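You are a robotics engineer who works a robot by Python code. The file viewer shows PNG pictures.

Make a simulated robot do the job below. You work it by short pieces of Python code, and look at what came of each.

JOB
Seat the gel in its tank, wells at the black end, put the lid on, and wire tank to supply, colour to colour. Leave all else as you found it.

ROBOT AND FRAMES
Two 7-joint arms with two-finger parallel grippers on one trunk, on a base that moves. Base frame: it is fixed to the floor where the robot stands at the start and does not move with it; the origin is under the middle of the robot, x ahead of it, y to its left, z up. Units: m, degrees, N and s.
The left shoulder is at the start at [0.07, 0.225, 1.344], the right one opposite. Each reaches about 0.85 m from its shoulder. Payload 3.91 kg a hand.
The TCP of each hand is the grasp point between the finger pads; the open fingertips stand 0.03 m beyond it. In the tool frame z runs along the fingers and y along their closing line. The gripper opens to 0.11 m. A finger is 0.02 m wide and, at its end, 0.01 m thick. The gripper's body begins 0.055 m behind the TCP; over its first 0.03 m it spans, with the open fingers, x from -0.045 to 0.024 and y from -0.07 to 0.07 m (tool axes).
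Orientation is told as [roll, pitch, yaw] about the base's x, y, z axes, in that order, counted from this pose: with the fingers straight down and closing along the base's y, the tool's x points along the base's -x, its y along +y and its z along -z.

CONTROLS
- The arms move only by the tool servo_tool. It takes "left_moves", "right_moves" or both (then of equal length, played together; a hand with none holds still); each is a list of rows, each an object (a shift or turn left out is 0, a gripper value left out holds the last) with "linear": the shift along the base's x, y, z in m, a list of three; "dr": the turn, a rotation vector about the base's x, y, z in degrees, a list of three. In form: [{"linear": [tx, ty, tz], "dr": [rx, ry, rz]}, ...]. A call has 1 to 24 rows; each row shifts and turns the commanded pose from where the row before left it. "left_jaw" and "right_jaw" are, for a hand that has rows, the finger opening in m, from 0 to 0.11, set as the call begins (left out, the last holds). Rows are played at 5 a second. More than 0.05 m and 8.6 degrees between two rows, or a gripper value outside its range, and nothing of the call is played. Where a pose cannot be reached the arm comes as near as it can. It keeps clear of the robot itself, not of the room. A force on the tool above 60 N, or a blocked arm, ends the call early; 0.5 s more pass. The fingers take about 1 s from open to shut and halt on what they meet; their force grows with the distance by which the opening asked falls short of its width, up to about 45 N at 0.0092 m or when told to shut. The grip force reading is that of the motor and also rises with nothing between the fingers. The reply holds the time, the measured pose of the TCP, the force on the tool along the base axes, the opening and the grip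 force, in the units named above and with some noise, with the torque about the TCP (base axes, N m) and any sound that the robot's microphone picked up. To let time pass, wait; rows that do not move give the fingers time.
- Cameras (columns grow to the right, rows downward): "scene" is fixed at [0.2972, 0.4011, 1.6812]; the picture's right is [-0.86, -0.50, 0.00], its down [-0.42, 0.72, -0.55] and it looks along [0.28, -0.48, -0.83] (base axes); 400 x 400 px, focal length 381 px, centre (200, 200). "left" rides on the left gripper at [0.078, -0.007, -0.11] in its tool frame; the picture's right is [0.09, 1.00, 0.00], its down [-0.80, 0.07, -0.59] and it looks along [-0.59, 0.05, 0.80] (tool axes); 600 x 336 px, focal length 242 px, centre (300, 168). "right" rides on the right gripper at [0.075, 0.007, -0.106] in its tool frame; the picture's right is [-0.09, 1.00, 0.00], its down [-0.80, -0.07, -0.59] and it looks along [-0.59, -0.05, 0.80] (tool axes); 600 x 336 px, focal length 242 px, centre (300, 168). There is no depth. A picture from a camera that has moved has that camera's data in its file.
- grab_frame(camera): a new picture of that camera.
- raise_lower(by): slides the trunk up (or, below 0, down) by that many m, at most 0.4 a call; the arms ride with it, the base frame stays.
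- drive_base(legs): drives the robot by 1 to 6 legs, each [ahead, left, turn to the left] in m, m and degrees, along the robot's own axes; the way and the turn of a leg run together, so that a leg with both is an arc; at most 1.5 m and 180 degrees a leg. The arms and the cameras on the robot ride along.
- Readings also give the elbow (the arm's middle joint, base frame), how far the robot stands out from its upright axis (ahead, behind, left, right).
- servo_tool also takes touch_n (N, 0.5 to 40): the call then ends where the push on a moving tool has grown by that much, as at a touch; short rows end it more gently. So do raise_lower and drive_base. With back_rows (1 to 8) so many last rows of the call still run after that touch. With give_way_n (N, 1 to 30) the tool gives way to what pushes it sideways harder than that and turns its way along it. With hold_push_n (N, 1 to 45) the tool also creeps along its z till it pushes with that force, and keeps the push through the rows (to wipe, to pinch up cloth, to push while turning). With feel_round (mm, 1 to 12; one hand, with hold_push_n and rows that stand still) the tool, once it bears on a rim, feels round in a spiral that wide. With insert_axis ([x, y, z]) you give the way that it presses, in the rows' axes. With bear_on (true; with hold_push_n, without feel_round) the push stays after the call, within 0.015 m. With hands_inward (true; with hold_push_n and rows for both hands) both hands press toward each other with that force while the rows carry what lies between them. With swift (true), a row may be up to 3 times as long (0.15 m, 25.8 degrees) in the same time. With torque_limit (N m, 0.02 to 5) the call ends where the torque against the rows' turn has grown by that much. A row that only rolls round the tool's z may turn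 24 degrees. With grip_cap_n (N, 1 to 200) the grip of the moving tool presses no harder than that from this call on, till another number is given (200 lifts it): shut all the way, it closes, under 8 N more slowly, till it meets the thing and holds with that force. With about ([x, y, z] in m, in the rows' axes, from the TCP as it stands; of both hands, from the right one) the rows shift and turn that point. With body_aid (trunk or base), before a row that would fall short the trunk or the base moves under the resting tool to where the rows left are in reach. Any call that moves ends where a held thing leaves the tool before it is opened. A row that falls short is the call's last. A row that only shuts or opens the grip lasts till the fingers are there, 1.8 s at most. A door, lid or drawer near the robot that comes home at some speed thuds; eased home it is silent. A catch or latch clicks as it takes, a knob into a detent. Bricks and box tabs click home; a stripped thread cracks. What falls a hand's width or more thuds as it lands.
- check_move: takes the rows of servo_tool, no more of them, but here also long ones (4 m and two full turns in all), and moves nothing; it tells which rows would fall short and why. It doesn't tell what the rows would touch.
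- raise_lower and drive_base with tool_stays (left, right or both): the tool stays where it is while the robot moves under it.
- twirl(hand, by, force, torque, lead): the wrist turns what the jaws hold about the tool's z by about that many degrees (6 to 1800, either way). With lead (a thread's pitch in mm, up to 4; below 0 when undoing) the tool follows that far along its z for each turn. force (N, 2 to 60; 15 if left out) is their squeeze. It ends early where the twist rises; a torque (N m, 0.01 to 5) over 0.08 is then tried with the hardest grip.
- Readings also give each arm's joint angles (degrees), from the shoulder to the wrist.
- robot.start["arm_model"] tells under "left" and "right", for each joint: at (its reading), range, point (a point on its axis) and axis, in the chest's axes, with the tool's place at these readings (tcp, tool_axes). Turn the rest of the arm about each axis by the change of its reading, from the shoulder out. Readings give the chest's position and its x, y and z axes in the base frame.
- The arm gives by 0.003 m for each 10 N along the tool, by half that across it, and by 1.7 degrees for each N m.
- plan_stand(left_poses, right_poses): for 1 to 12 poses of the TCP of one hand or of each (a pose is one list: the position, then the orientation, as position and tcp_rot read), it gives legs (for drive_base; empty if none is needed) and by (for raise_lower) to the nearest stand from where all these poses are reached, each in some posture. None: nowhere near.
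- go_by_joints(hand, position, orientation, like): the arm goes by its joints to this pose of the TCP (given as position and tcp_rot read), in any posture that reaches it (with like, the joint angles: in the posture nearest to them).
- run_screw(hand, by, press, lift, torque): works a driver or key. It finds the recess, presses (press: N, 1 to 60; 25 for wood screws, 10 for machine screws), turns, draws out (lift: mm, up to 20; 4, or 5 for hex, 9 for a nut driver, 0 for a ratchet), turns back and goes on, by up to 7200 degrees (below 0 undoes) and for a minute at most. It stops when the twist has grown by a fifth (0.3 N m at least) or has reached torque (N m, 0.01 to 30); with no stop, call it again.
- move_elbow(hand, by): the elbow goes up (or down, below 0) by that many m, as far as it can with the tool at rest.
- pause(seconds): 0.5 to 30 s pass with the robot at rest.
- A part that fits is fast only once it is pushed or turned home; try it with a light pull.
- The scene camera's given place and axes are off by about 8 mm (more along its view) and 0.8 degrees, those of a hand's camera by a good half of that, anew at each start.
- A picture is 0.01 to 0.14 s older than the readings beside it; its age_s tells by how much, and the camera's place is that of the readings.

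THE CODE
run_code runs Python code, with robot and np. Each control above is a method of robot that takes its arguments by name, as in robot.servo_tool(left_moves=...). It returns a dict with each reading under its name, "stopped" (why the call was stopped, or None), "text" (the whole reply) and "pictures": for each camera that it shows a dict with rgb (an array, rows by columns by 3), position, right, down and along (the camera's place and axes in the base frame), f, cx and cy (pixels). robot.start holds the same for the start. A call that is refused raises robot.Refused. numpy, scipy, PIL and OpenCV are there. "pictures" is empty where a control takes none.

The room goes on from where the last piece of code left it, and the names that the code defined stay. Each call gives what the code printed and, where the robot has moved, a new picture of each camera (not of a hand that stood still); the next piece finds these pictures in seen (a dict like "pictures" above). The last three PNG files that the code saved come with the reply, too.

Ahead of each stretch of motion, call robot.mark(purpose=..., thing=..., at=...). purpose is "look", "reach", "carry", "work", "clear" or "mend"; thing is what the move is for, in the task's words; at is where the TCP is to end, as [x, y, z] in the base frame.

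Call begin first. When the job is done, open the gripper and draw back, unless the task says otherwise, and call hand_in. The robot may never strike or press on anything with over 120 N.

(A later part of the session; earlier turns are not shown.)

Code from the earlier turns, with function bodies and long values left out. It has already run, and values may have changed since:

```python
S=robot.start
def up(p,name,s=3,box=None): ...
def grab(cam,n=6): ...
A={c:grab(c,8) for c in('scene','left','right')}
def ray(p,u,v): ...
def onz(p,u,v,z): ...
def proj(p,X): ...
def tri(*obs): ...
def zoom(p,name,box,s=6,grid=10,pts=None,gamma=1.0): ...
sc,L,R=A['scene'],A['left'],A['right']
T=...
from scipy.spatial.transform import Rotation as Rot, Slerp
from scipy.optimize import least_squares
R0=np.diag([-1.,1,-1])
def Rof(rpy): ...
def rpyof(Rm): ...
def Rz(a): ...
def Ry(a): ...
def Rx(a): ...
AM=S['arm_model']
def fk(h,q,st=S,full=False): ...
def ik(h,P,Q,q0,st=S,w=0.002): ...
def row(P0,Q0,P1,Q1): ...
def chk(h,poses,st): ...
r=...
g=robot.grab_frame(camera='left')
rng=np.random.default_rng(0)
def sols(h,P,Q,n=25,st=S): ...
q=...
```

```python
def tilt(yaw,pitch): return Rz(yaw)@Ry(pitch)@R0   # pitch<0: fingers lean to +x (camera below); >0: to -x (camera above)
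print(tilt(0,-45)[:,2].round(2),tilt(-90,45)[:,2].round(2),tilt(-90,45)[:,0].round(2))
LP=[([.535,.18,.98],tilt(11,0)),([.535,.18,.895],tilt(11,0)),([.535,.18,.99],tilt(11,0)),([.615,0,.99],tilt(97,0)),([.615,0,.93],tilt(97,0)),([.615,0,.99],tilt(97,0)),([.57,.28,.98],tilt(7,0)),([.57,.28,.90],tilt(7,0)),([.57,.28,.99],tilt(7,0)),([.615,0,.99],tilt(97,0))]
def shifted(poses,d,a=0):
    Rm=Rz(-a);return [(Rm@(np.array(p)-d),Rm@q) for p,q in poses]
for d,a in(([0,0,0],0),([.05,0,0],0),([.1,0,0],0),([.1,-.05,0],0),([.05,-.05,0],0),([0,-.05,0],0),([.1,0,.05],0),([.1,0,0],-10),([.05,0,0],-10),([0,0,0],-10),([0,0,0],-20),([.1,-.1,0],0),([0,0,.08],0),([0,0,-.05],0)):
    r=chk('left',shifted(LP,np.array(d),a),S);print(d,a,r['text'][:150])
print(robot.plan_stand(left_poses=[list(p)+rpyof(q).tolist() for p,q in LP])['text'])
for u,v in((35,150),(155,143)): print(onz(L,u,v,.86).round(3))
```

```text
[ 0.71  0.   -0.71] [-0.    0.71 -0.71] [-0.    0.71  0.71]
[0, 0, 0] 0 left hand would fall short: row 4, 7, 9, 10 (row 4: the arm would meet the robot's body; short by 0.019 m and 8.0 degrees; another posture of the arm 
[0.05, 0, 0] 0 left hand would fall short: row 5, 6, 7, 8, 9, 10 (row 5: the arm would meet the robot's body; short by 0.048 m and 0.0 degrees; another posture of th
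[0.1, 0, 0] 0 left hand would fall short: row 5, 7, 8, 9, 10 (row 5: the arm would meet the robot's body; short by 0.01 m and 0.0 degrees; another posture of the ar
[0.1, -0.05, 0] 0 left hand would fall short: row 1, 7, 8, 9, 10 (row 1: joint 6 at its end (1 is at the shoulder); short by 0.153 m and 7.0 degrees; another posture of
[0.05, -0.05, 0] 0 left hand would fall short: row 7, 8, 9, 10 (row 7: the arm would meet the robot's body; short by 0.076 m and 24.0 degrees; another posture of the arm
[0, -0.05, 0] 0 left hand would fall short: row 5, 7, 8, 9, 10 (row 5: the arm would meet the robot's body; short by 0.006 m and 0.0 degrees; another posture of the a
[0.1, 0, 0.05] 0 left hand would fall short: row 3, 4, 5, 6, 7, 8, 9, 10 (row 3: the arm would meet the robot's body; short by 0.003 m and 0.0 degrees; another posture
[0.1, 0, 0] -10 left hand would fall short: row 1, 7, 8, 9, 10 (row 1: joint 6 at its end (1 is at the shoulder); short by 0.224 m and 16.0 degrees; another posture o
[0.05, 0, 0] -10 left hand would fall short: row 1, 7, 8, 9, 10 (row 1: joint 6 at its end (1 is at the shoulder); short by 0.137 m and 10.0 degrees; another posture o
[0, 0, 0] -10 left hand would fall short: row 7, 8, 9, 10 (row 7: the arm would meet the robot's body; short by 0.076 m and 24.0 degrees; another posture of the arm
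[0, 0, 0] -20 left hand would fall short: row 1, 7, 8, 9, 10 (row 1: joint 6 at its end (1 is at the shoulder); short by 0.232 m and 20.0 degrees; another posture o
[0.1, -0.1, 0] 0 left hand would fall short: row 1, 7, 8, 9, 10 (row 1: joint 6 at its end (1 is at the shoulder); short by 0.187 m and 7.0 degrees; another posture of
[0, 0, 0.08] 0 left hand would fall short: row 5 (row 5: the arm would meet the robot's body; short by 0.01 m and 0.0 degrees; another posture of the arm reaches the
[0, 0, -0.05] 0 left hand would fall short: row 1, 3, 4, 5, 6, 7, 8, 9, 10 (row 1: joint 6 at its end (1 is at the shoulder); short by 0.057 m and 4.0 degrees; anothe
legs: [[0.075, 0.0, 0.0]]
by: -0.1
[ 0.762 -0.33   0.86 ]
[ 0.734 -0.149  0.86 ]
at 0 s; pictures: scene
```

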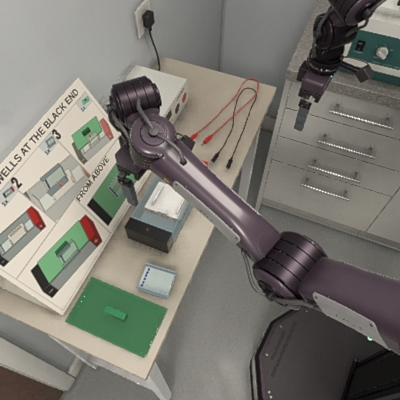

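```python
def rv(a,t):
    K=np.array([[0,-a[2],a[1]],[a[2],0,-a[0]],[-a[1],a[0],0]]);return np.eye(3)+np.sin(t)*K+(1-np.cos(t))*K@K
MD={h:(np.array(AM[h]['point']),np.array(AM[h]['axis'])/np.linalg.norm(AM[h]['axis'],axis=1)[:,None],np.array(AM[h]['at']),np.array(AM[h]['tcp']),np.array(AM[h]['tool_axes']).T,np.array(AM[h]['range'])) for h in AM}
def fkc(h,q):
    p,a,at,tcp,ta,rg=MD[h];Rm=np.eye(3);t=np.zeros(3);pp=np.zeros((7,3));aa=np.zeros((7,3))
    for i in range(7):
        pp[i]=Rm@p[i]+t;aa[i]=Rm@a[i];r=rv(a[i],np.radians(q[i]-at[i]));t=Rm@(p[i]-r@p[i])+t;Rm=Rm@r
    return Rm@tcp+t,Rm@ta,pp,aa
def ikc(h,P,Q,q,it=60,null=1.0):
    rg=MD[h][5];mid=rg.mean(1);half=(rg[:,1]-rg[:,0])/2;q=np.array(q,float)
    for k in range(it):
        p,r,pp,aa=fkc(h,q);e=np.r_[P-p,0.3*Rot.from_matrix(Q@r.T).as_rotvec()]
        J=np.r_[np.cross(aa,p-pp).T,0.3*aa.T];Ji=J.T@np.linalg.inv(J@J.T+1e-4*np.eye(6))
        gq=np.exp(-(q-rg[:,0])/15)-np.exp(-(rg[:,1]-q)/15)
        gq=gq/(np.abs(gq).max()+0.05)
        d=Ji@e+(np.eye(7)-Ji@J)@gq*0.12*null*(k<it-8)
        d=d/max(1,np.abs(d).max()/0.3);q=np.clip(q+np.degrees(d),rg[:,0],rg[:,1])
    p,r,pp,aa=fkc(h,q);err=np.linalg.norm(P-p)+0.3*np.linalg.norm(Rot.from_matrix(Q@r.T).as_rotvec())
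    return q,err,np.min(np.minimum(q-rg[:,0],rg[:,1]-q)),pp
c0=np.array(S['chest position'])
def run(h,poses,q,d,a=0,show=False):
    ms=[]
    for p,Q in shifted(poses,np.array(d),a):
        q,e,m,pp=ikc(h,p-c0,Q,q);ms.append(m if e<0.003 else -99)
        if show: print('   ',q.round(0),round(e,3),(Rz(a)@(pp[3]+c0)+d).round(2))
    return np.round(ms).astype(int)
LP2=[([.535,.18,.98],tilt(-169,0)),([.535,.18,.895],tilt(-169,0)),([.615,0,1.0],tilt(-83,0)),([.615,0,.93],tilt(-83,0)),([.57,.28,.98],tilt(-173,0)),([.57,.28,.90],tilt(-173,0)),([.615,0,1.0],tilt(-83,0))]
RP=[([.67,-.21,.89],tilt(80,-20)),([.62,-.12,.95],tilt(200,70)),([.635,-.23,.89],tilt(80,-20)),([.72,-.29,.93],tilt(8,-20)),([.55,-.19,.89],tilt(90,-20)),([.59,.08,.95],tilt(215,70)),([.59,-.19,.89],tilt(90,-20)),([.72,-.25,.93],tilt(8,-20))]
qR=S['right_joint angles'];qL=[83,26,-116,71,-60,3,-32]
for d in([0,0,0],[.05,0,0],[.1,0,0],[.15,0,0],[.1,0,-.1],[.05,0,-.1],[.15,0,-.1],[.1,0,-.05],[.1,-.05,0],[.1,0.05,0],[.1,0,.05]):
    print(d,run('left',LP2,qL,d),run('right',RP,qR,d))
run('left',LP2,qL,[.1,0,0],show=True);run('right',RP,qR,[.1,0,0],show=True)
```

```text
[0, 0, 0] [ 20  23   8 -99  19  22   8] [-99 -99 -99 -99 -99 -99 -99 -99]
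[0.05, 0, 0] [20 23 19 17 18 23 19] [-99 -99 -99 -99 -99 -99 -99 -99]
[0.1, 0, 0] [19 23 21 20 17 23 21] [-99 -99 -99 -99 -99 -99  12  16]
[0.15, 0, 0] [19 22 22 21 16 22 22] [-99 -99 -99 -99 -99 -99 -99 -99]
[0.1, 0, -0.1] [16 19 21 21 12 16 21] [-99 -99   0   0   4 -99   1 -99]
[0.05, 0, -0.1] [17 19 19 19 13 17 19] [-99 -99 -99 -99   0 -99 -99 -99]
[0.15, 0, -0.1] [16 18 23 22  9 15 23] [  0 -99   4   6   8 -99 -99 -99]
[0.1, 0, -0.05] [18 21 21 21 14 19 21] [-99 -99 -99 -99 -99 -99 -99 -99]
[0.1, -0.05, 0] [18 23 21 21 16 23 21] [-99 -99 -99 -99 -99 -99 -99 -99]
[0.1, 0.05, 0] [21 23 17 15 19 23 17] [-99 -99 -99 -99 -99 -99 -99 -99]
[0.1, 0, 0.05] [21 25 20 20 21 26 20] [-99 -99 -99 -99 -99 -99 -99 -99]
    [  98.   40. -120.  107.  -65.   -1.  -14.] 0.0 [0.41 0.41 1.37]
    [  81.   39. -114.   96.  -61.  -10.  -22.] 0.0 [0.41 0.4  1.3 ]
    [  99.    3. -120.   74.  -63.   16.   80.] 0.0 [0.47 0.22 1.38]
    [  87.    1. -117.   65.  -64.    8.   74.] 0.0 [0.47 0.22 1.32]
    [  97.   52. -119.   98.  -67.    1.  -38.] 0.0 [0.37 0.45 1.36]
    [  81.   49. -112.   89.  -61.   -5.  -43.] 0.0 [0.38 0.44 1.3 ]
    [  99.    3. -120.   74.  -63.   16.   80.] 0.0 [0.47 0.22 1.38]
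    [-66. 147.  23.  77.  -7.  27.  76.] 0.256 [ 0.41 -0.38  1.43]
    [ -66.  147.   24.  113.  -84. -109.   63.] 0.549 [ 0.41 -0.38  1.43]
    [-66. 147.  19.  83.  -5.  24.  75.] 0.2 [ 0.41 -0.38  1.43]
    [-66. 147.  24.  79. -18.   8. 140.] 0.17 [ 0.41 -0.38  1.43]
    [-66. 147.  19.  99.  -8.  14.  67.] 0.142 [ 0.41 -0.38  1.43]
    [ -66.  147.   36.  120.  -64. -105.   30.] 0.709 [ 0.41 -0.38  1.44]
    [  13.  -11.    8.   85.   42. -101. -137.] 0.0 [ 0.26 -0.17  1.06]
    [ 23.  -7.   8.  76.  24. -79. -39.] 0.0 [ 0.31 -0.19  1.08]
at 0 s; pictures: none, as the robot has not moved
```

```python
def best(h,p,Q,d,n=16,a=0):
    (pp,QQ),=shifted([(p,Q)],np.array(d),a);rg=MD[h][5];out=[]
    for i in range(n):
        q,e,m,x=ikc(h,pp-c0,QQ,rg[:,0]+rng.random(7)*(rg[:,1]-rg[:,0]),it=80)
        if e<.003 and not any(np.abs(q-o[1]).max()<15 for o in out): out.append((m,q,x[3]+c0+d))
    out.sort(key=lambda t:-t[0]);return out
for p,Q in RP[:6]:
    print(p,rpyof(Q).round(0))
    for m,q,e in best('right',p,Q,[.1,0,0])[:4]: print('   ',round(m),q.round(0),e.round(2))
print('camera-side grasp')
for p,Q in[([.67,-.23,.885],tilt(-100,45)),([.60,-.10,.96],tilt(20,-45)),([.58,.1,.96],tilt(30,-45)),([.72,-.29,.93],tilt(188,45))]:
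    print(p,rpyof(Q).round(0))
    for m,q,e in best('right',p,Q,[.1,0,0])[:4]: print('   ',round(m),q.round(0),e.round(2))
```

```text
[0.67, -0.21, 0.89] [  0. -20.  80.]
    33 [  73.   37. -103.   63.  -51.   14.   39.] [ 0.41 -0.39  1.27]
    15 [ 28.  -8.  31.  65. -46. -92. -58.] [ 0.33 -0.19  1.09]
    10 [ 86. -13. 132.  59.  63.   2. 139.] [ 0.46 -0.17  1.31]
    2 [ 68. -21.  90.  52.  78. -30. 158.] [ 0.44 -0.14  1.24]
[0.62, -0.12, 0.95] [   0.   70. -160.]
    40 [  30.   50.  -84.  104.   34.  -24. -129.] [ 0.28 -0.44  1.17]
    26 [   2.   40.  -47.  105.   18.  -18. -146.] [ 0.19 -0.41  1.11]
    5 [-18. -14.   7. 104. -26. -21. 167.] [ 0.1  -0.15  1.06]
    1 [  76.   37. -146.  101.   54.  -41. -101.] [ 0.41 -0.39  1.27]
[0.635, -0.23, 0.89] [  0. -20.  80.]
    34 [  73.   45. -103.   74.  -50.   11.   40.] [ 0.39 -0.42  1.27]
    11 [  20.  -12.   19.   78.   27.  -96. -121.] [ 0.29 -0.17  1.07]
    9 [ 89. -14. 136.  70.  62.   1. 130.] [ 0.47 -0.17  1.33]
[0.72, -0.29, 0.93] [  0. -20.   8.]
    32 [ 71.  44. -92.  70. -52. -12. 103.] [ 0.39 -0.42  1.27]
    32 [ 25.   9.  10.  71. -45. -75.  25.] [ 0.31 -0.28  1.08]
    26 [ 23.   3.  14.  75. -24. -79.   2.] [ 0.31 -0.24  1.08]
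[0.55, -0.19, 0.89] [  0. -20.  90.]
    34 [  69.   51. -101.   93.  -50.    2.   38.] [ 0.36 -0.45  1.27]
    10 [   4.  -13.    8.   95.   34. -102. -131.] [ 0.21 -0.16  1.05]
    3 [   5.  -20.   23.   97.  -11. -101. -100.] [ 0.21 -0.13  1.06]
[0.59, 0.08, 0.95] [   0.   70. -145.]
    41 [  40.   26.  -97.   94.   32.  -30. -131.] [ 0.35 -0.34  1.13]
    10 [-15. -12. -20.  96. -11. -20. 162.] [ 0.11 -0.15  1.06]
camera-side grasp
[0.67, -0.23, 0.885] [   0.   45. -100.]
    35 [  70.   42. -112.   58.  -23.   42. -137.] [ 0.39 -0.41  1.26]
    12 [ 42. -11.  49.  52.  47. -97.  22.] [ 0.38 -0.18  1.13]
    2 [ 43.  24. -11.  28. -82. -19. 160.] [ 0.37 -0.34  1.16]
    2 [ 69.   6. 121.  27.  82. -24. -35.] [ 0.44 -0.27  1.23]
[0.6, -0.1, 0.96] [  0. -45.  20.]
    31 [  8.  38. -39. 113. -16. -51.  51.] [ 0.22 -0.4   1.1 ]
    31 [ 23.  47. -57. 113. -16. -49.  68.] [ 0.27 -0.43  1.15]
    31 [ 46.  52. -82. 113. -15. -46.  84.] [ 0.32 -0.45  1.21]
[0.58, 0.1, 0.96] [  0. -45.  30.]
    43 [ 42.  20. -79.  98. -15. -57.  73.] [ 0.37 -0.31  1.13]
    38 [ 23.  15. -63.  99.  -0. -59.  40.] [ 0.29 -0.28  1.08]
[0.72, -0.29, 0.93] [   0.   45. -172.]
    58 [ 41.  55. -66.  86. -19. -25. -99.] [ 0.3  -0.46  1.21]
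    8 [ 14. -15.  31.  86. -16. -56. 153.] [ 0.26 -0.16  1.06]
    3 [ 92. -20. 138.  85.  29. -37.  19.] [ 0.46 -0.13  1.34]
at 0 s; pictures: none, as the robot has not moved
```

```python
def plane(p,a,b):
    o,d1=ray(p,*a);_,d2=ray(p,*b);n=np.cross(d1,d2);return n/np.linalg.norm(n)
dl=np.cross(plane(L,(495,120),(573,330)),plane(sc,(63,314.5),(0,268)));dl/=np.linalg.norm(dl);print('poster side dir',dl.round(3))
b1=onz(L,495,120,.862);b2=onz(L,215,131,.862);print(b1.round(3),b2.round(3))
n=np.cross(dl,b2-b1);n/=np.linalg.norm(n);n*=np.sign(n[2]);print(n.round(3));PN,PB=n,b1
o,d=ray(sc,78.5,77.5);print('top right',(o+d*((b1-o)@n)/(d@n)).round(3))
print('counter corner',tri((sc,286,70),(R,140,184)))
print('handle',tri((sc,331,110),(R,102,63)))
for z in(.92,.96,1.0):print(z,onz(sc,286,70,z).round(3),onz(sc,400,100,z).round(3),onz(R,140,184,z).round(3),onz(sc,350,57,z).round(3))
def jpath(h,q0,q1,d=np.zeros(3)):
    for t in np.linspace(0,1,9):
        q=np.array(q0)*(1-t)+np.array(q1)*t;p,r,pp,aa=fkc(h,q);p=p+c0+d
        print(round(t,2),'tcp',p.round(3),'z',r[:,2].round(2),'cam',(p+r@[.078,0,-.11]).round(2),'elb',(pp[3]+c0+d).round(2),'poster',round((p+.03*r[:,2]-PB)@PN,3))
q1,e,m,_=ikc('left',np.array([.44,.18,1.02])-c0,tilt(-169,0),qL);print(q1.round(0),e,m)
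jpath('left',S['left_joint angles'],q1)
```

```text
poster side dir [-0.497 -0.028 -0.867]
[0.654 0.325 0.862] [ 0.705 -0.058  0.862]
[-0.86  -0.114  0.497]
top right [ 0.864 -0.051  1.139]
counter corner (array([ 0.55495412, -0.58342051,  0.89003986]), [[0.5, 8.8], [-11.9, 15.2]])
handle (array([ 0.37819047, -0.51383314,  0.89255746]), [[2.2, 1.6], [2.2, 8.5]])
0.92 [ 0.563 -0.584  0.92 ] [ 0.224 -0.625  0.92 ] [ 0.506 -0.524  0.92 ] [ 0.412 -0.745  0.92 ]
0.96 [ 0.549 -0.532  0.96 ] [ 0.228 -0.571  0.96 ] [ 0.475 -0.487  0.96 ] [ 0.406 -0.685  0.96 ]
1.0 [ 0.535 -0.48   1.   ] [ 0.232 -0.517  1.   ] [ 0.445 -0.449  1.   ] [ 0.4   -0.625  1.   ]
[ 106.   40. -122.  109.  -66.    5.  -12.] 5.546067628278912e-16 18.22084320381107
0.0 tcp [0.609 0.053 1.063] z [ 0.01 -0.   -1.  ] cam [0.53 0.05 1.17] elb [0.28 0.14 1.14] poster 0.155
0.12 tcp [0.674 0.03  1.166] z [ 0.48  0.05 -0.88] cam [0.56 0.05 1.23] elb [0.31 0.17 1.17] poster 0.142
0.25 tcp [ 0.693 -0.019  1.251] z [ 0.77 -0.02 -0.64] cam [0.57 0.04 1.28] elb [0.34 0.21 1.2 ] poster 0.17
0.38 tcp [ 0.676 -0.072  1.287] z [ 0.87 -0.19 -0.46] cam [0.58 0.02 1.31] elb [0.35 0.24 1.24] poster 0.209
0.5 tcp [ 0.643 -0.104  1.266] z [ 0.83 -0.35 -0.44] cam [0.58 0.01 1.31] elb [0.36 0.27 1.27] poster 0.232
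0.62 tcp [ 0.607 -0.092  1.201] z [ 0.71 -0.41 -0.57] cam [0.58 0.01 1.28] elb [0.36 0.31 1.31] poster 0.231
0.75 tcp [ 0.569 -0.029  1.122] z [ 0.54 -0.34 -0.77] cam [0.57 0.05 1.23] elb [0.35 0.34 1.34] poster 0.219
0.88 tcp [0.516 0.072 1.057] z [ 0.31 -0.17 -0.94] cam [0.55 0.11 1.18] elb [0.33 0.37 1.37] poster 0.223
1.0 tcp [0.44 0.18 1.02] z [ 0.  0. -1.] cam [0.52 0.19 1.13] elb [0.3 0.4 1.4] poster 0.265
at 0 s; pictures: none, as the robot has not moved
```

```python
LOG=[]
def brief(r,h):
    print(h,'stopped:',r.get('stopped'),'| pos',r[h+'_position'],'rot',r[h+'_tcp_rot'],'F',r[h+'_ft_force'],'T',r[h+'_wrist_torque'],'w',r[h+'_width'],'g',r[h+'_grip_force'],'q',r[h+'_joint angles'])
    for k in r:
        if k not in S and k not in('text','pictures'): print('   ',k,':',r[k])
V={}
def snap(name,cam,st,n=6):
    p=grab(cam,n);p['cam']=cam
    if cam!='scene': p['P']=np.array(st[cam+'_position']);p['Q']=Rof(st[cam+'_tcp_rot']);p['w']=st[cam+'_width']
    V[name]=p;return p
for c in A:
    A[c]['cam']=c
    if c!='scene': A[c]['P']=np.array(S[c+'_position']);A[c]['Q']=Rof(S[c+'_tcp_rot']);A[c]['w']=.11
V['L0']=L;V['R0']=R;V['S0']=sc
robot.mark(purpose='reach',thing='gel tray',at=[0.44,0.18,1.02])
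try:
    st=robot.go_by_joints(hand='left',position=[.44,.18,1.02],orientation=[0,0,-169],like=q1.round(1).tolist())
    print(st['text'])
    snap('L1','left',st);snap('S1','scene',st)
    up(V['L1'],'a.png',2.5);up(V['S1'],'b.png',3)
except robot.Refused as e: print('refused',e)
```

```text
clock: 3.9
left_position: [0.4408, 0.1788, 1.0195]
left_tcp_rot: [0.0, -0.1, -169.0]
left_ft_force: [-0.4, 0.2, 0.8]
left_wrist_torque: [0.02, 0.0, 0.02]
left_width: 0.1099
left_grip_force: 0.1
left_joint angles: [105.6, 40.9, -120.9, 110.0, -66.6, 4.1, -12.3]
left_elbow: [0.3026, 0.4081, 1.3985]
right_position: [0.4036, -0.3147, 1.046]
right_tcp_rot: [0.1, 0.2, 0.1]
right_ft_force: [-0.3, 0.0, 0.4]
right_wrist_torque: [0.0, -0.03, -0.02]
right_width: 0.1102
right_grip_force: 0.1
right_joint angles: [-39.4, 130.6, 17.2, 120.0, -49.9, 12.6, 144.9]
right_elbow: [0.213, -0.4482, 1.4858]
trunk travel left (down, up): [-0.839, 0.101]
robot x, y, heading: [0.0031, -0.0003, -0.0]
stands out: [0.543, 0.265, 0.484, 0.531]
chest position: [0.006, -0.0002, 1.3426]
chest axes: [[1.0, 0.0, -0.0036], [0.0, 1.0, 0.0004], [0.0036, -0.0004, 1.0]]
at 4 s; pictures: scene, left, a.png, b.png
```

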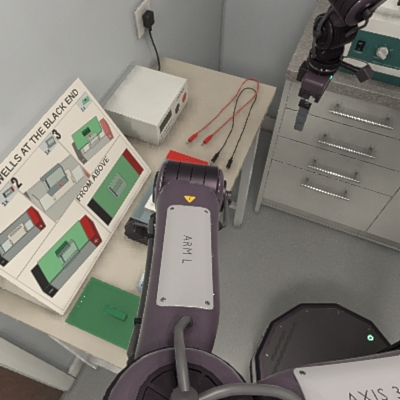

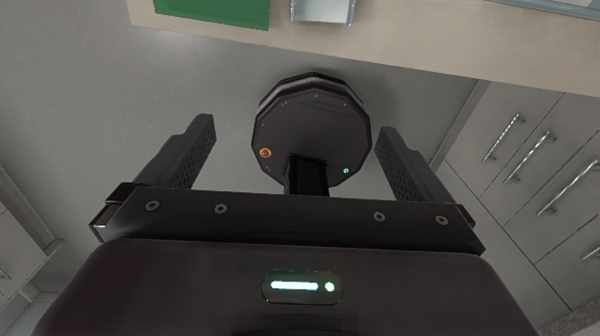

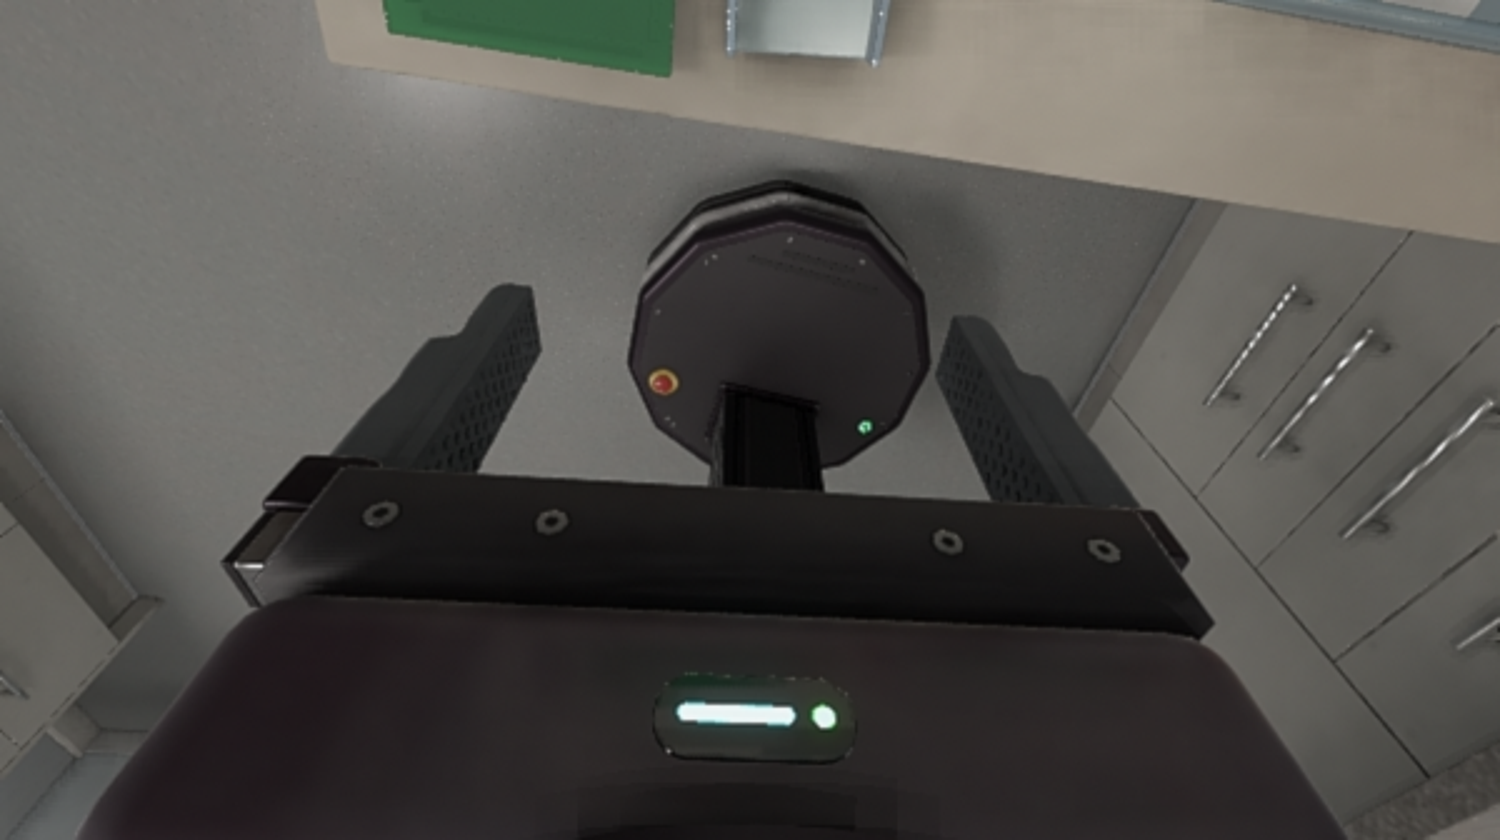

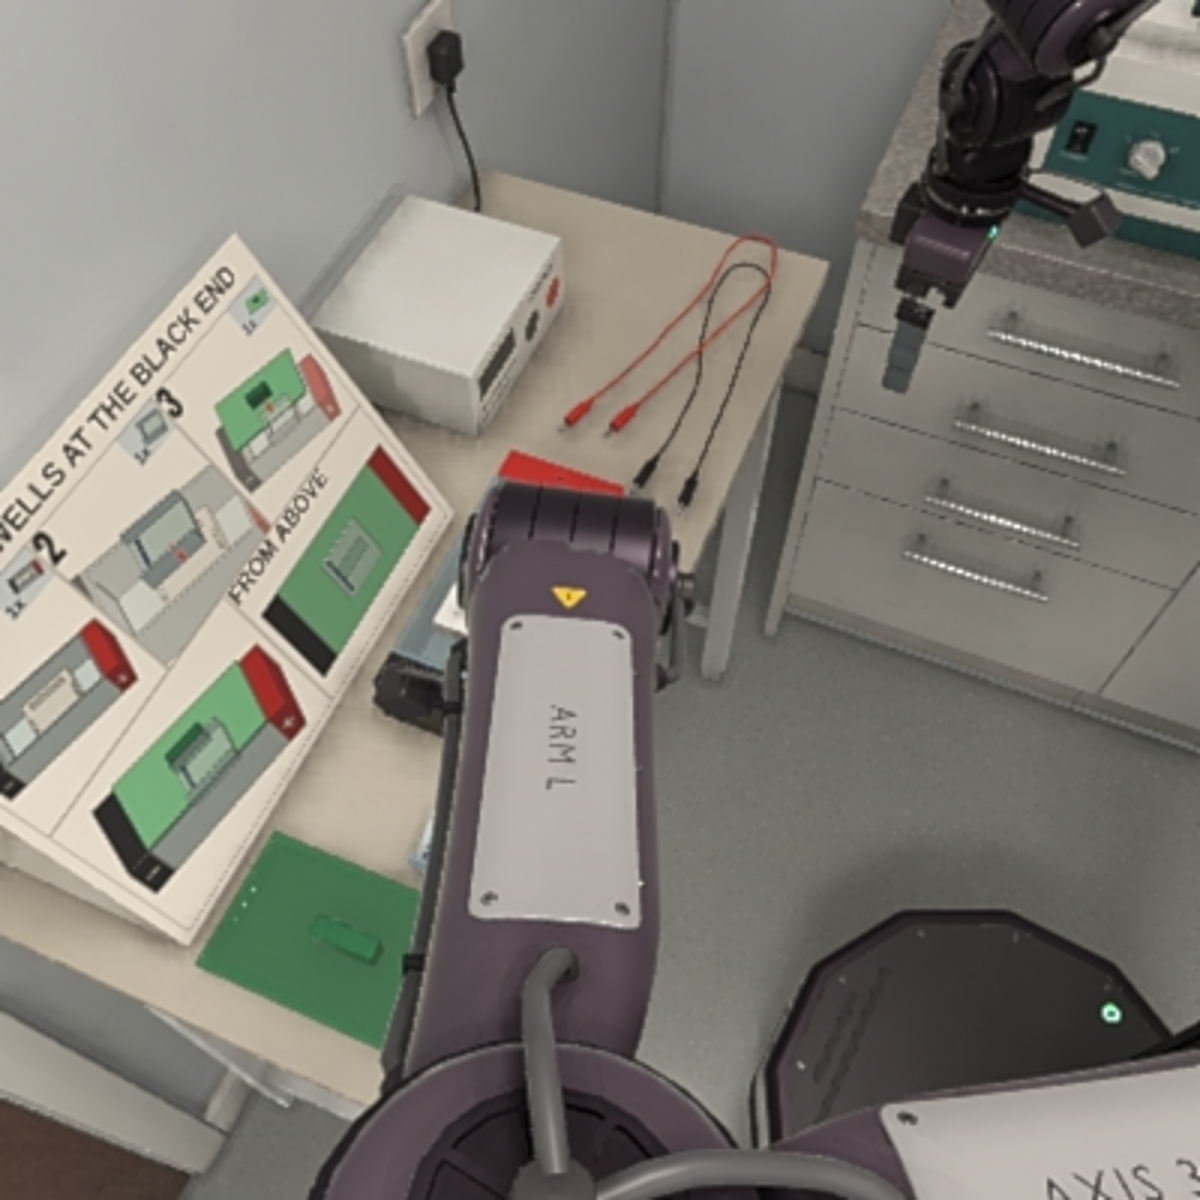

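```python
robot.mark(purpose='reach',thing='gel tray',at=[0.54,0.18,1.02])
st=robot.drive_base(legs=[[0.10,0,0]]);print(st['text'])
snap('L2','left',st);snap('R2','right',st);snap('S2','scene',st)
zoom(V['L2'],'a.png',(100,0,350,130),6);zoom(V['L2'],'b.png',(350,0,600,130),6);up(V['R2'],'c.png',2.5)
for k in('L0','L1','L2'):
    p=V[k];print(k,p['Q'].T@(p['position']-p['P']),(p['Q'].T@p['along']).round(4),(p['Q'].T@p['right']).round(4))
```

```text
clock: 5.8
left_position: [0.5421, 0.1785, 1.0194]
left_tcp_rot: [-0.1, -0.1, -169.0]
left_ft_force: [0.4, -0.5, -0.1]
left_wrist_torque: [0.03, 0.0, -0.02]
left_width: 0.1099
left_grip_force: 0.1
left_joint angles: [105.5, 40.8, -120.9, 109.9, -66.7, 4.1, -12.2]
left_elbow: [0.404, 0.4066, 1.396]
right_position: [0.5042, -0.3144, 1.044]
right_tcp_rot: [0.1, 0.2, 0.1]
right_ft_force: [-0.3, -1.0, -0.3]
right_wrist_torque: [0.0, -0.02, -0.02]
right_width: 0.1102
right_grip_force: 0.0
right_joint angles: [-39.3, 130.6, 17.2, 120.1, -49.9, 12.5, 144.9]
right_elbow: [0.3099, -0.4472, 1.4861]
trunk travel left (down, up): [-0.838, 0.102]
robot x, y, heading: [0.1009, 0.0001, 0.2]
stands out: [0.544, 0.265, 0.483, 0.531]
chest position: [0.1053, -0.0012, 1.3426]
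chest axes: [[1.0, 0.0001, -0.0047], [-0.0001, 1.0, 0.0005], [0.0047, -0.0005, 1.0]]
L0 [ 0.07669011 -0.00535579 -0.10831936] [-0.5906  0.0529  0.8052] [0.0908 0.9959 0.0012]
L1 [ 0.07768518 -0.00808951 -0.10843575] [-0.5913  0.0545  0.8045] [ 0.0875  0.9962 -0.0033]
L2 [ 0.07843232 -0.00792978 -0.10842338] [-0.5912  0.0536  0.8047] [ 0.0864  0.9963 -0.0028]
at 6 s; pictures: scene, right, left, a.png, b.png, c.png
```

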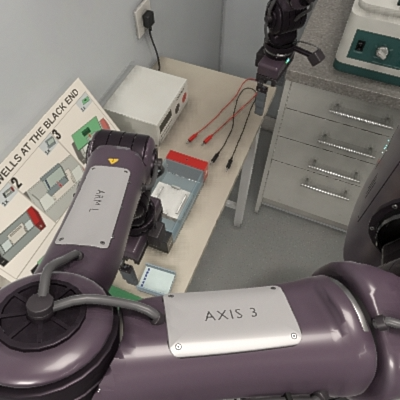

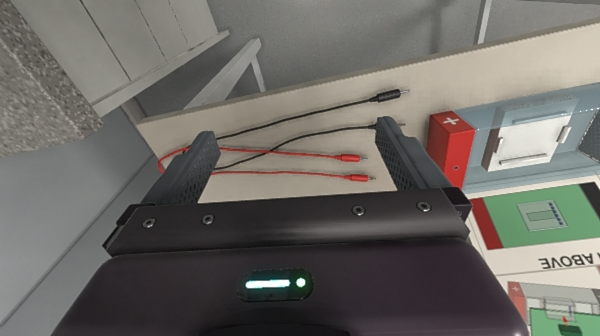

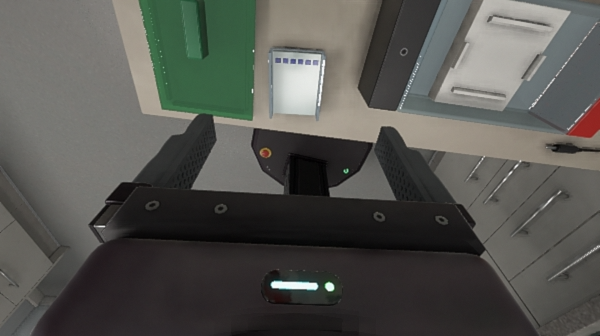

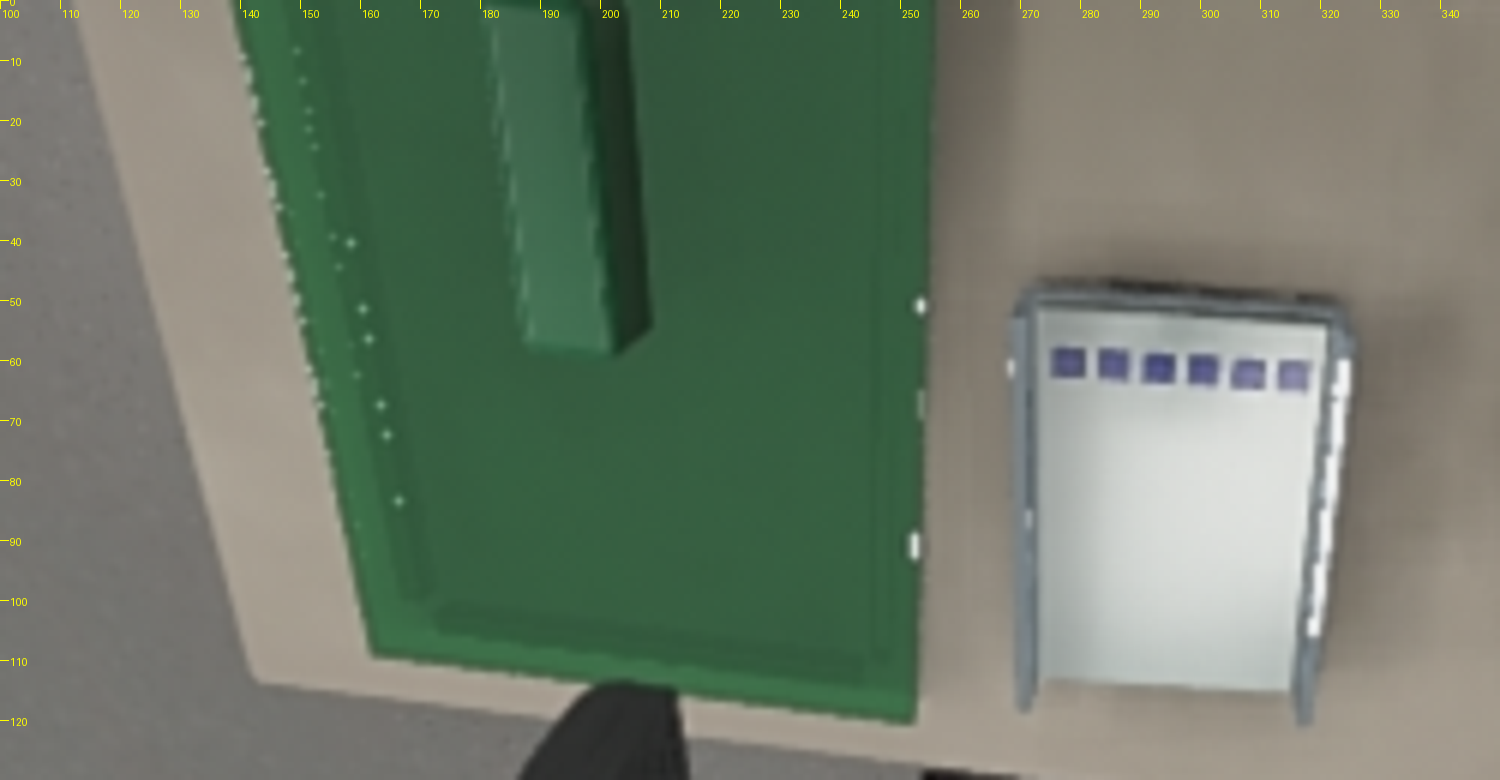

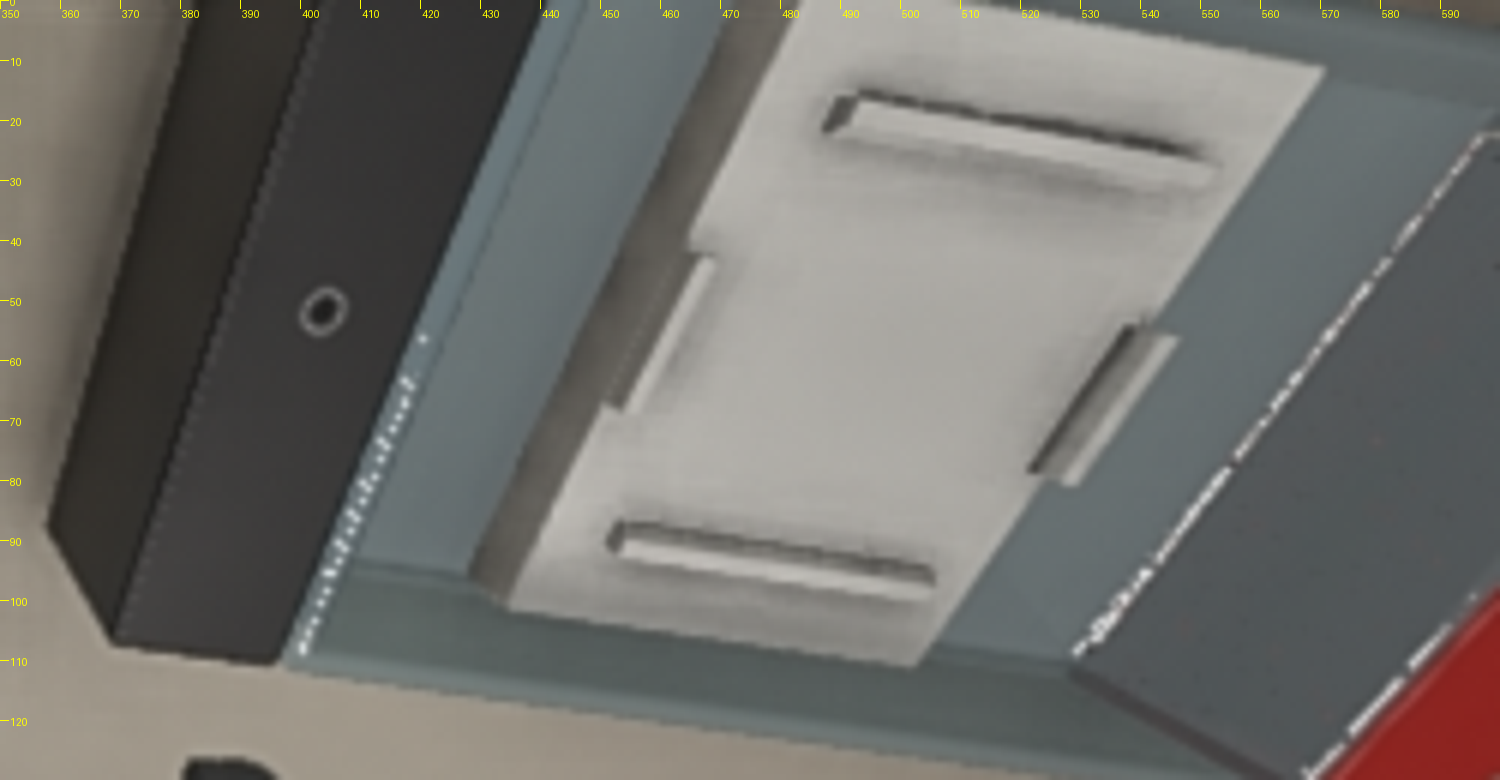

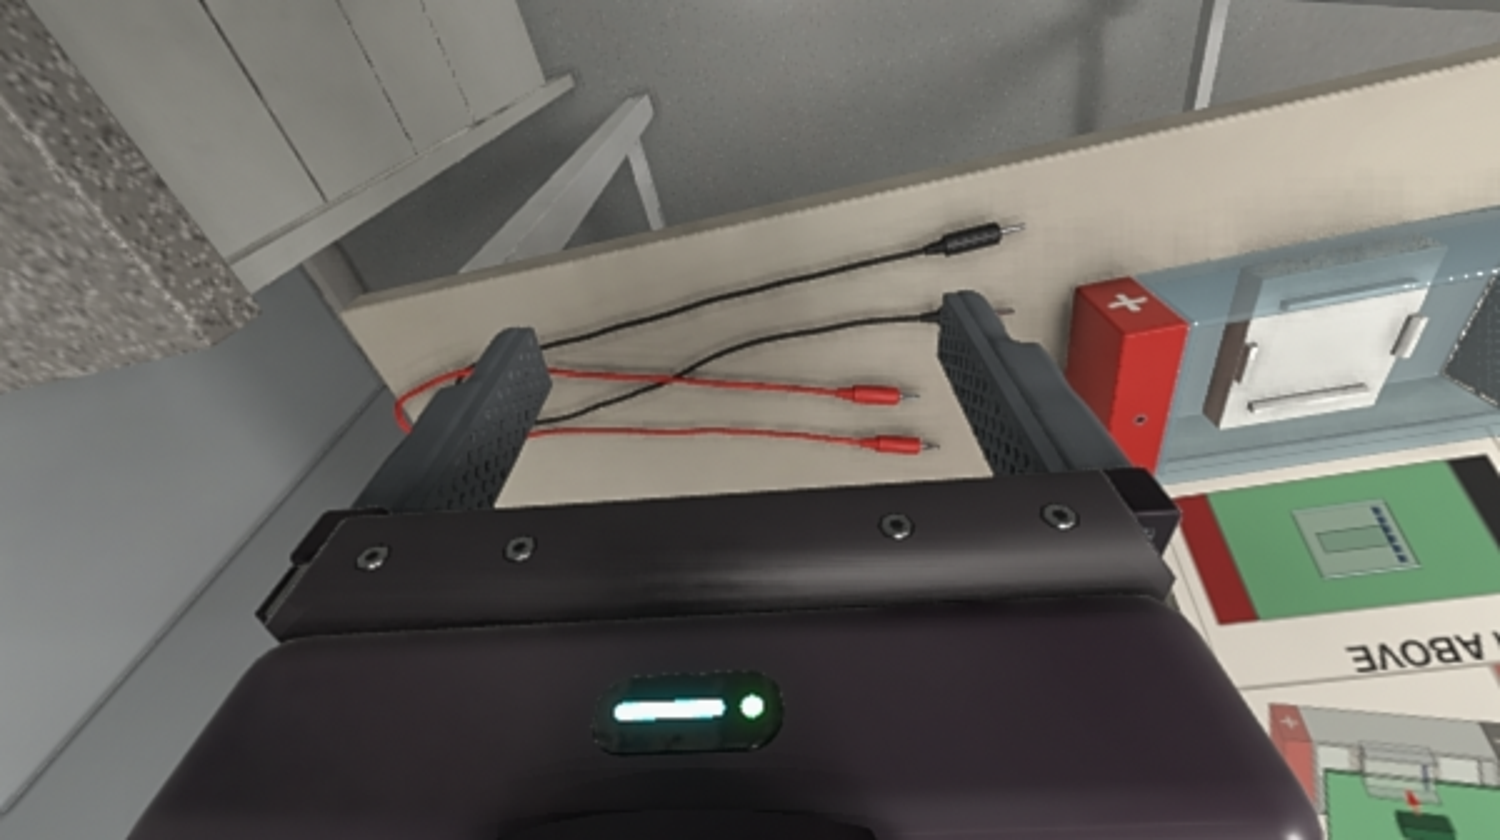

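```python
zoom(V['R2'],'a.png',(410,70,600,200),7);zoom(V['L1'],'b.png',(120,0,370,50),6);zoom(V['R2'],'c.png',(310,70,430,200),9)
```

```text
at 6 s; pictures: a.png, b.png, c.png
```

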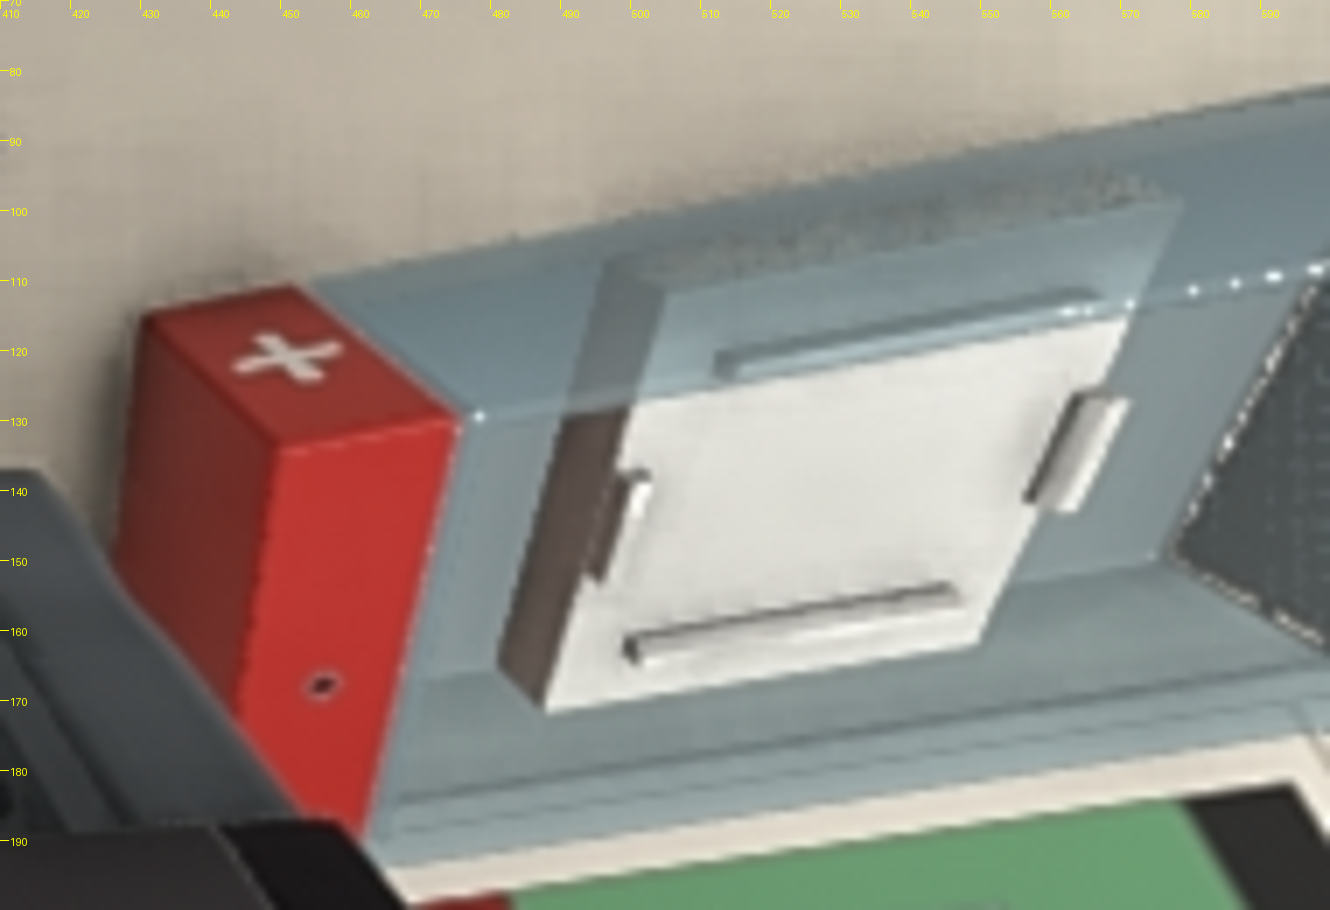

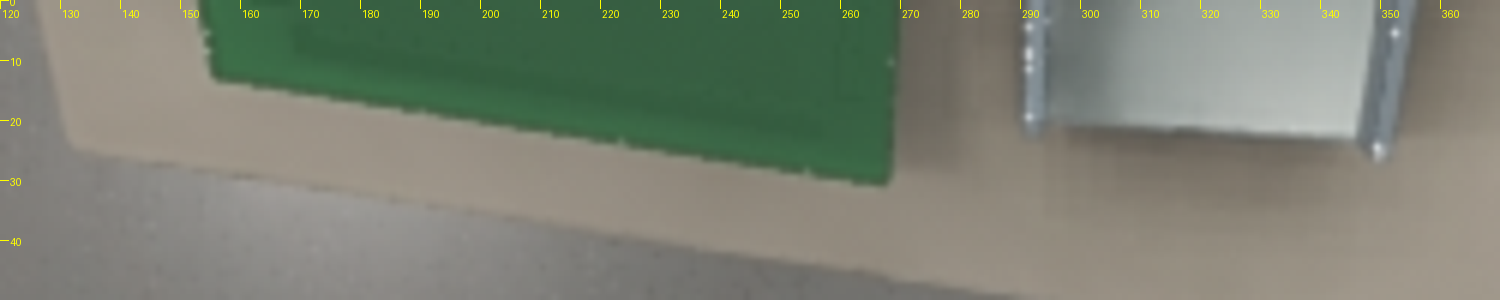

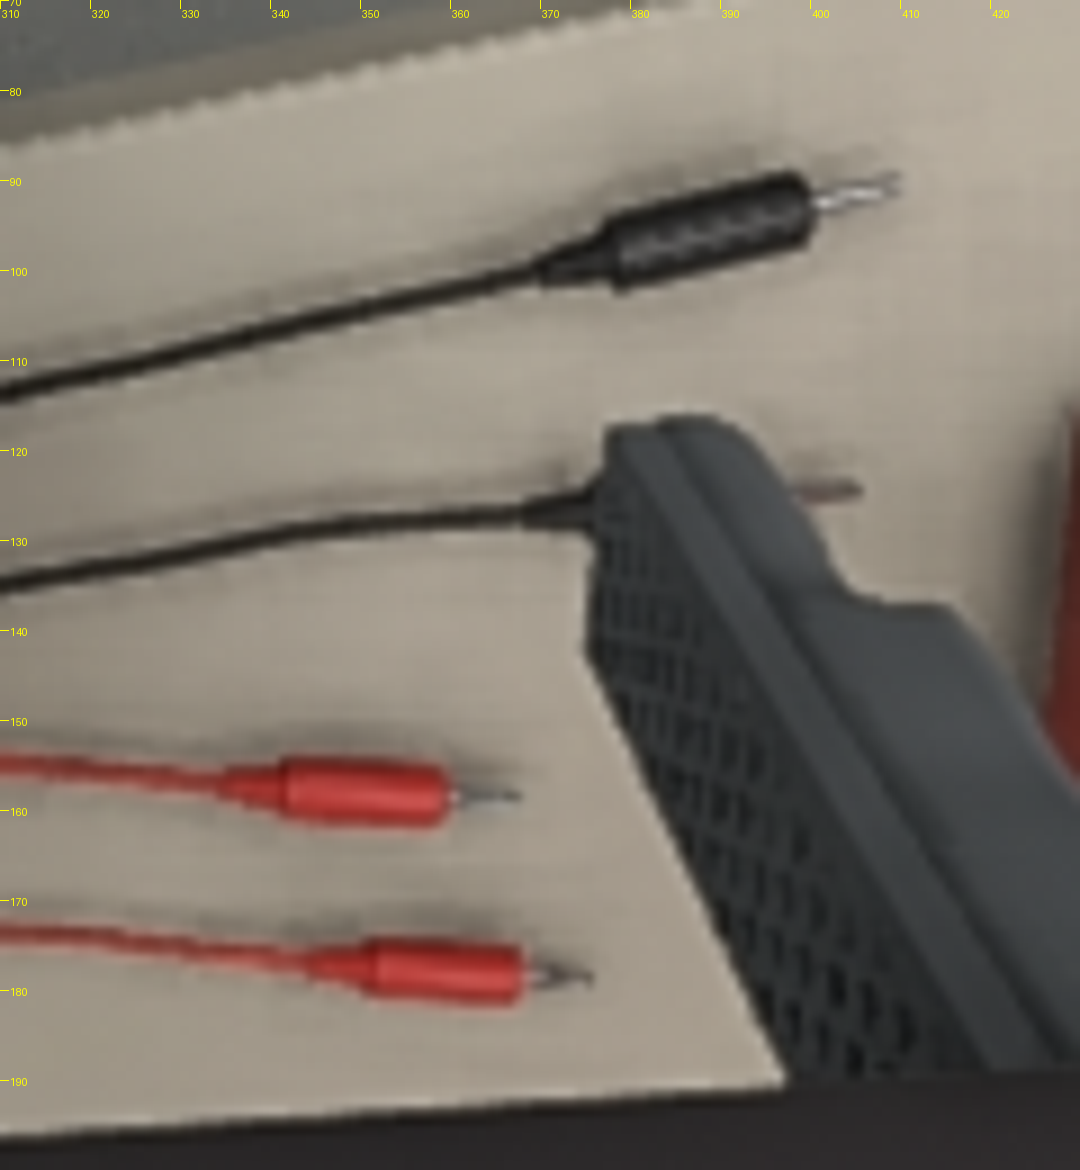

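```python
zoom(V['S2'],'a.png',(90,55,250,200),8);zoom(V['L1'],'b.png',(120,100,260,200),8,gamma=.7);zoom(V['L1'],'c.png',(350,110,490,210),8,gamma=.7)
```

```text
at 6 s; pictures: a.png, b.png, c.png
```

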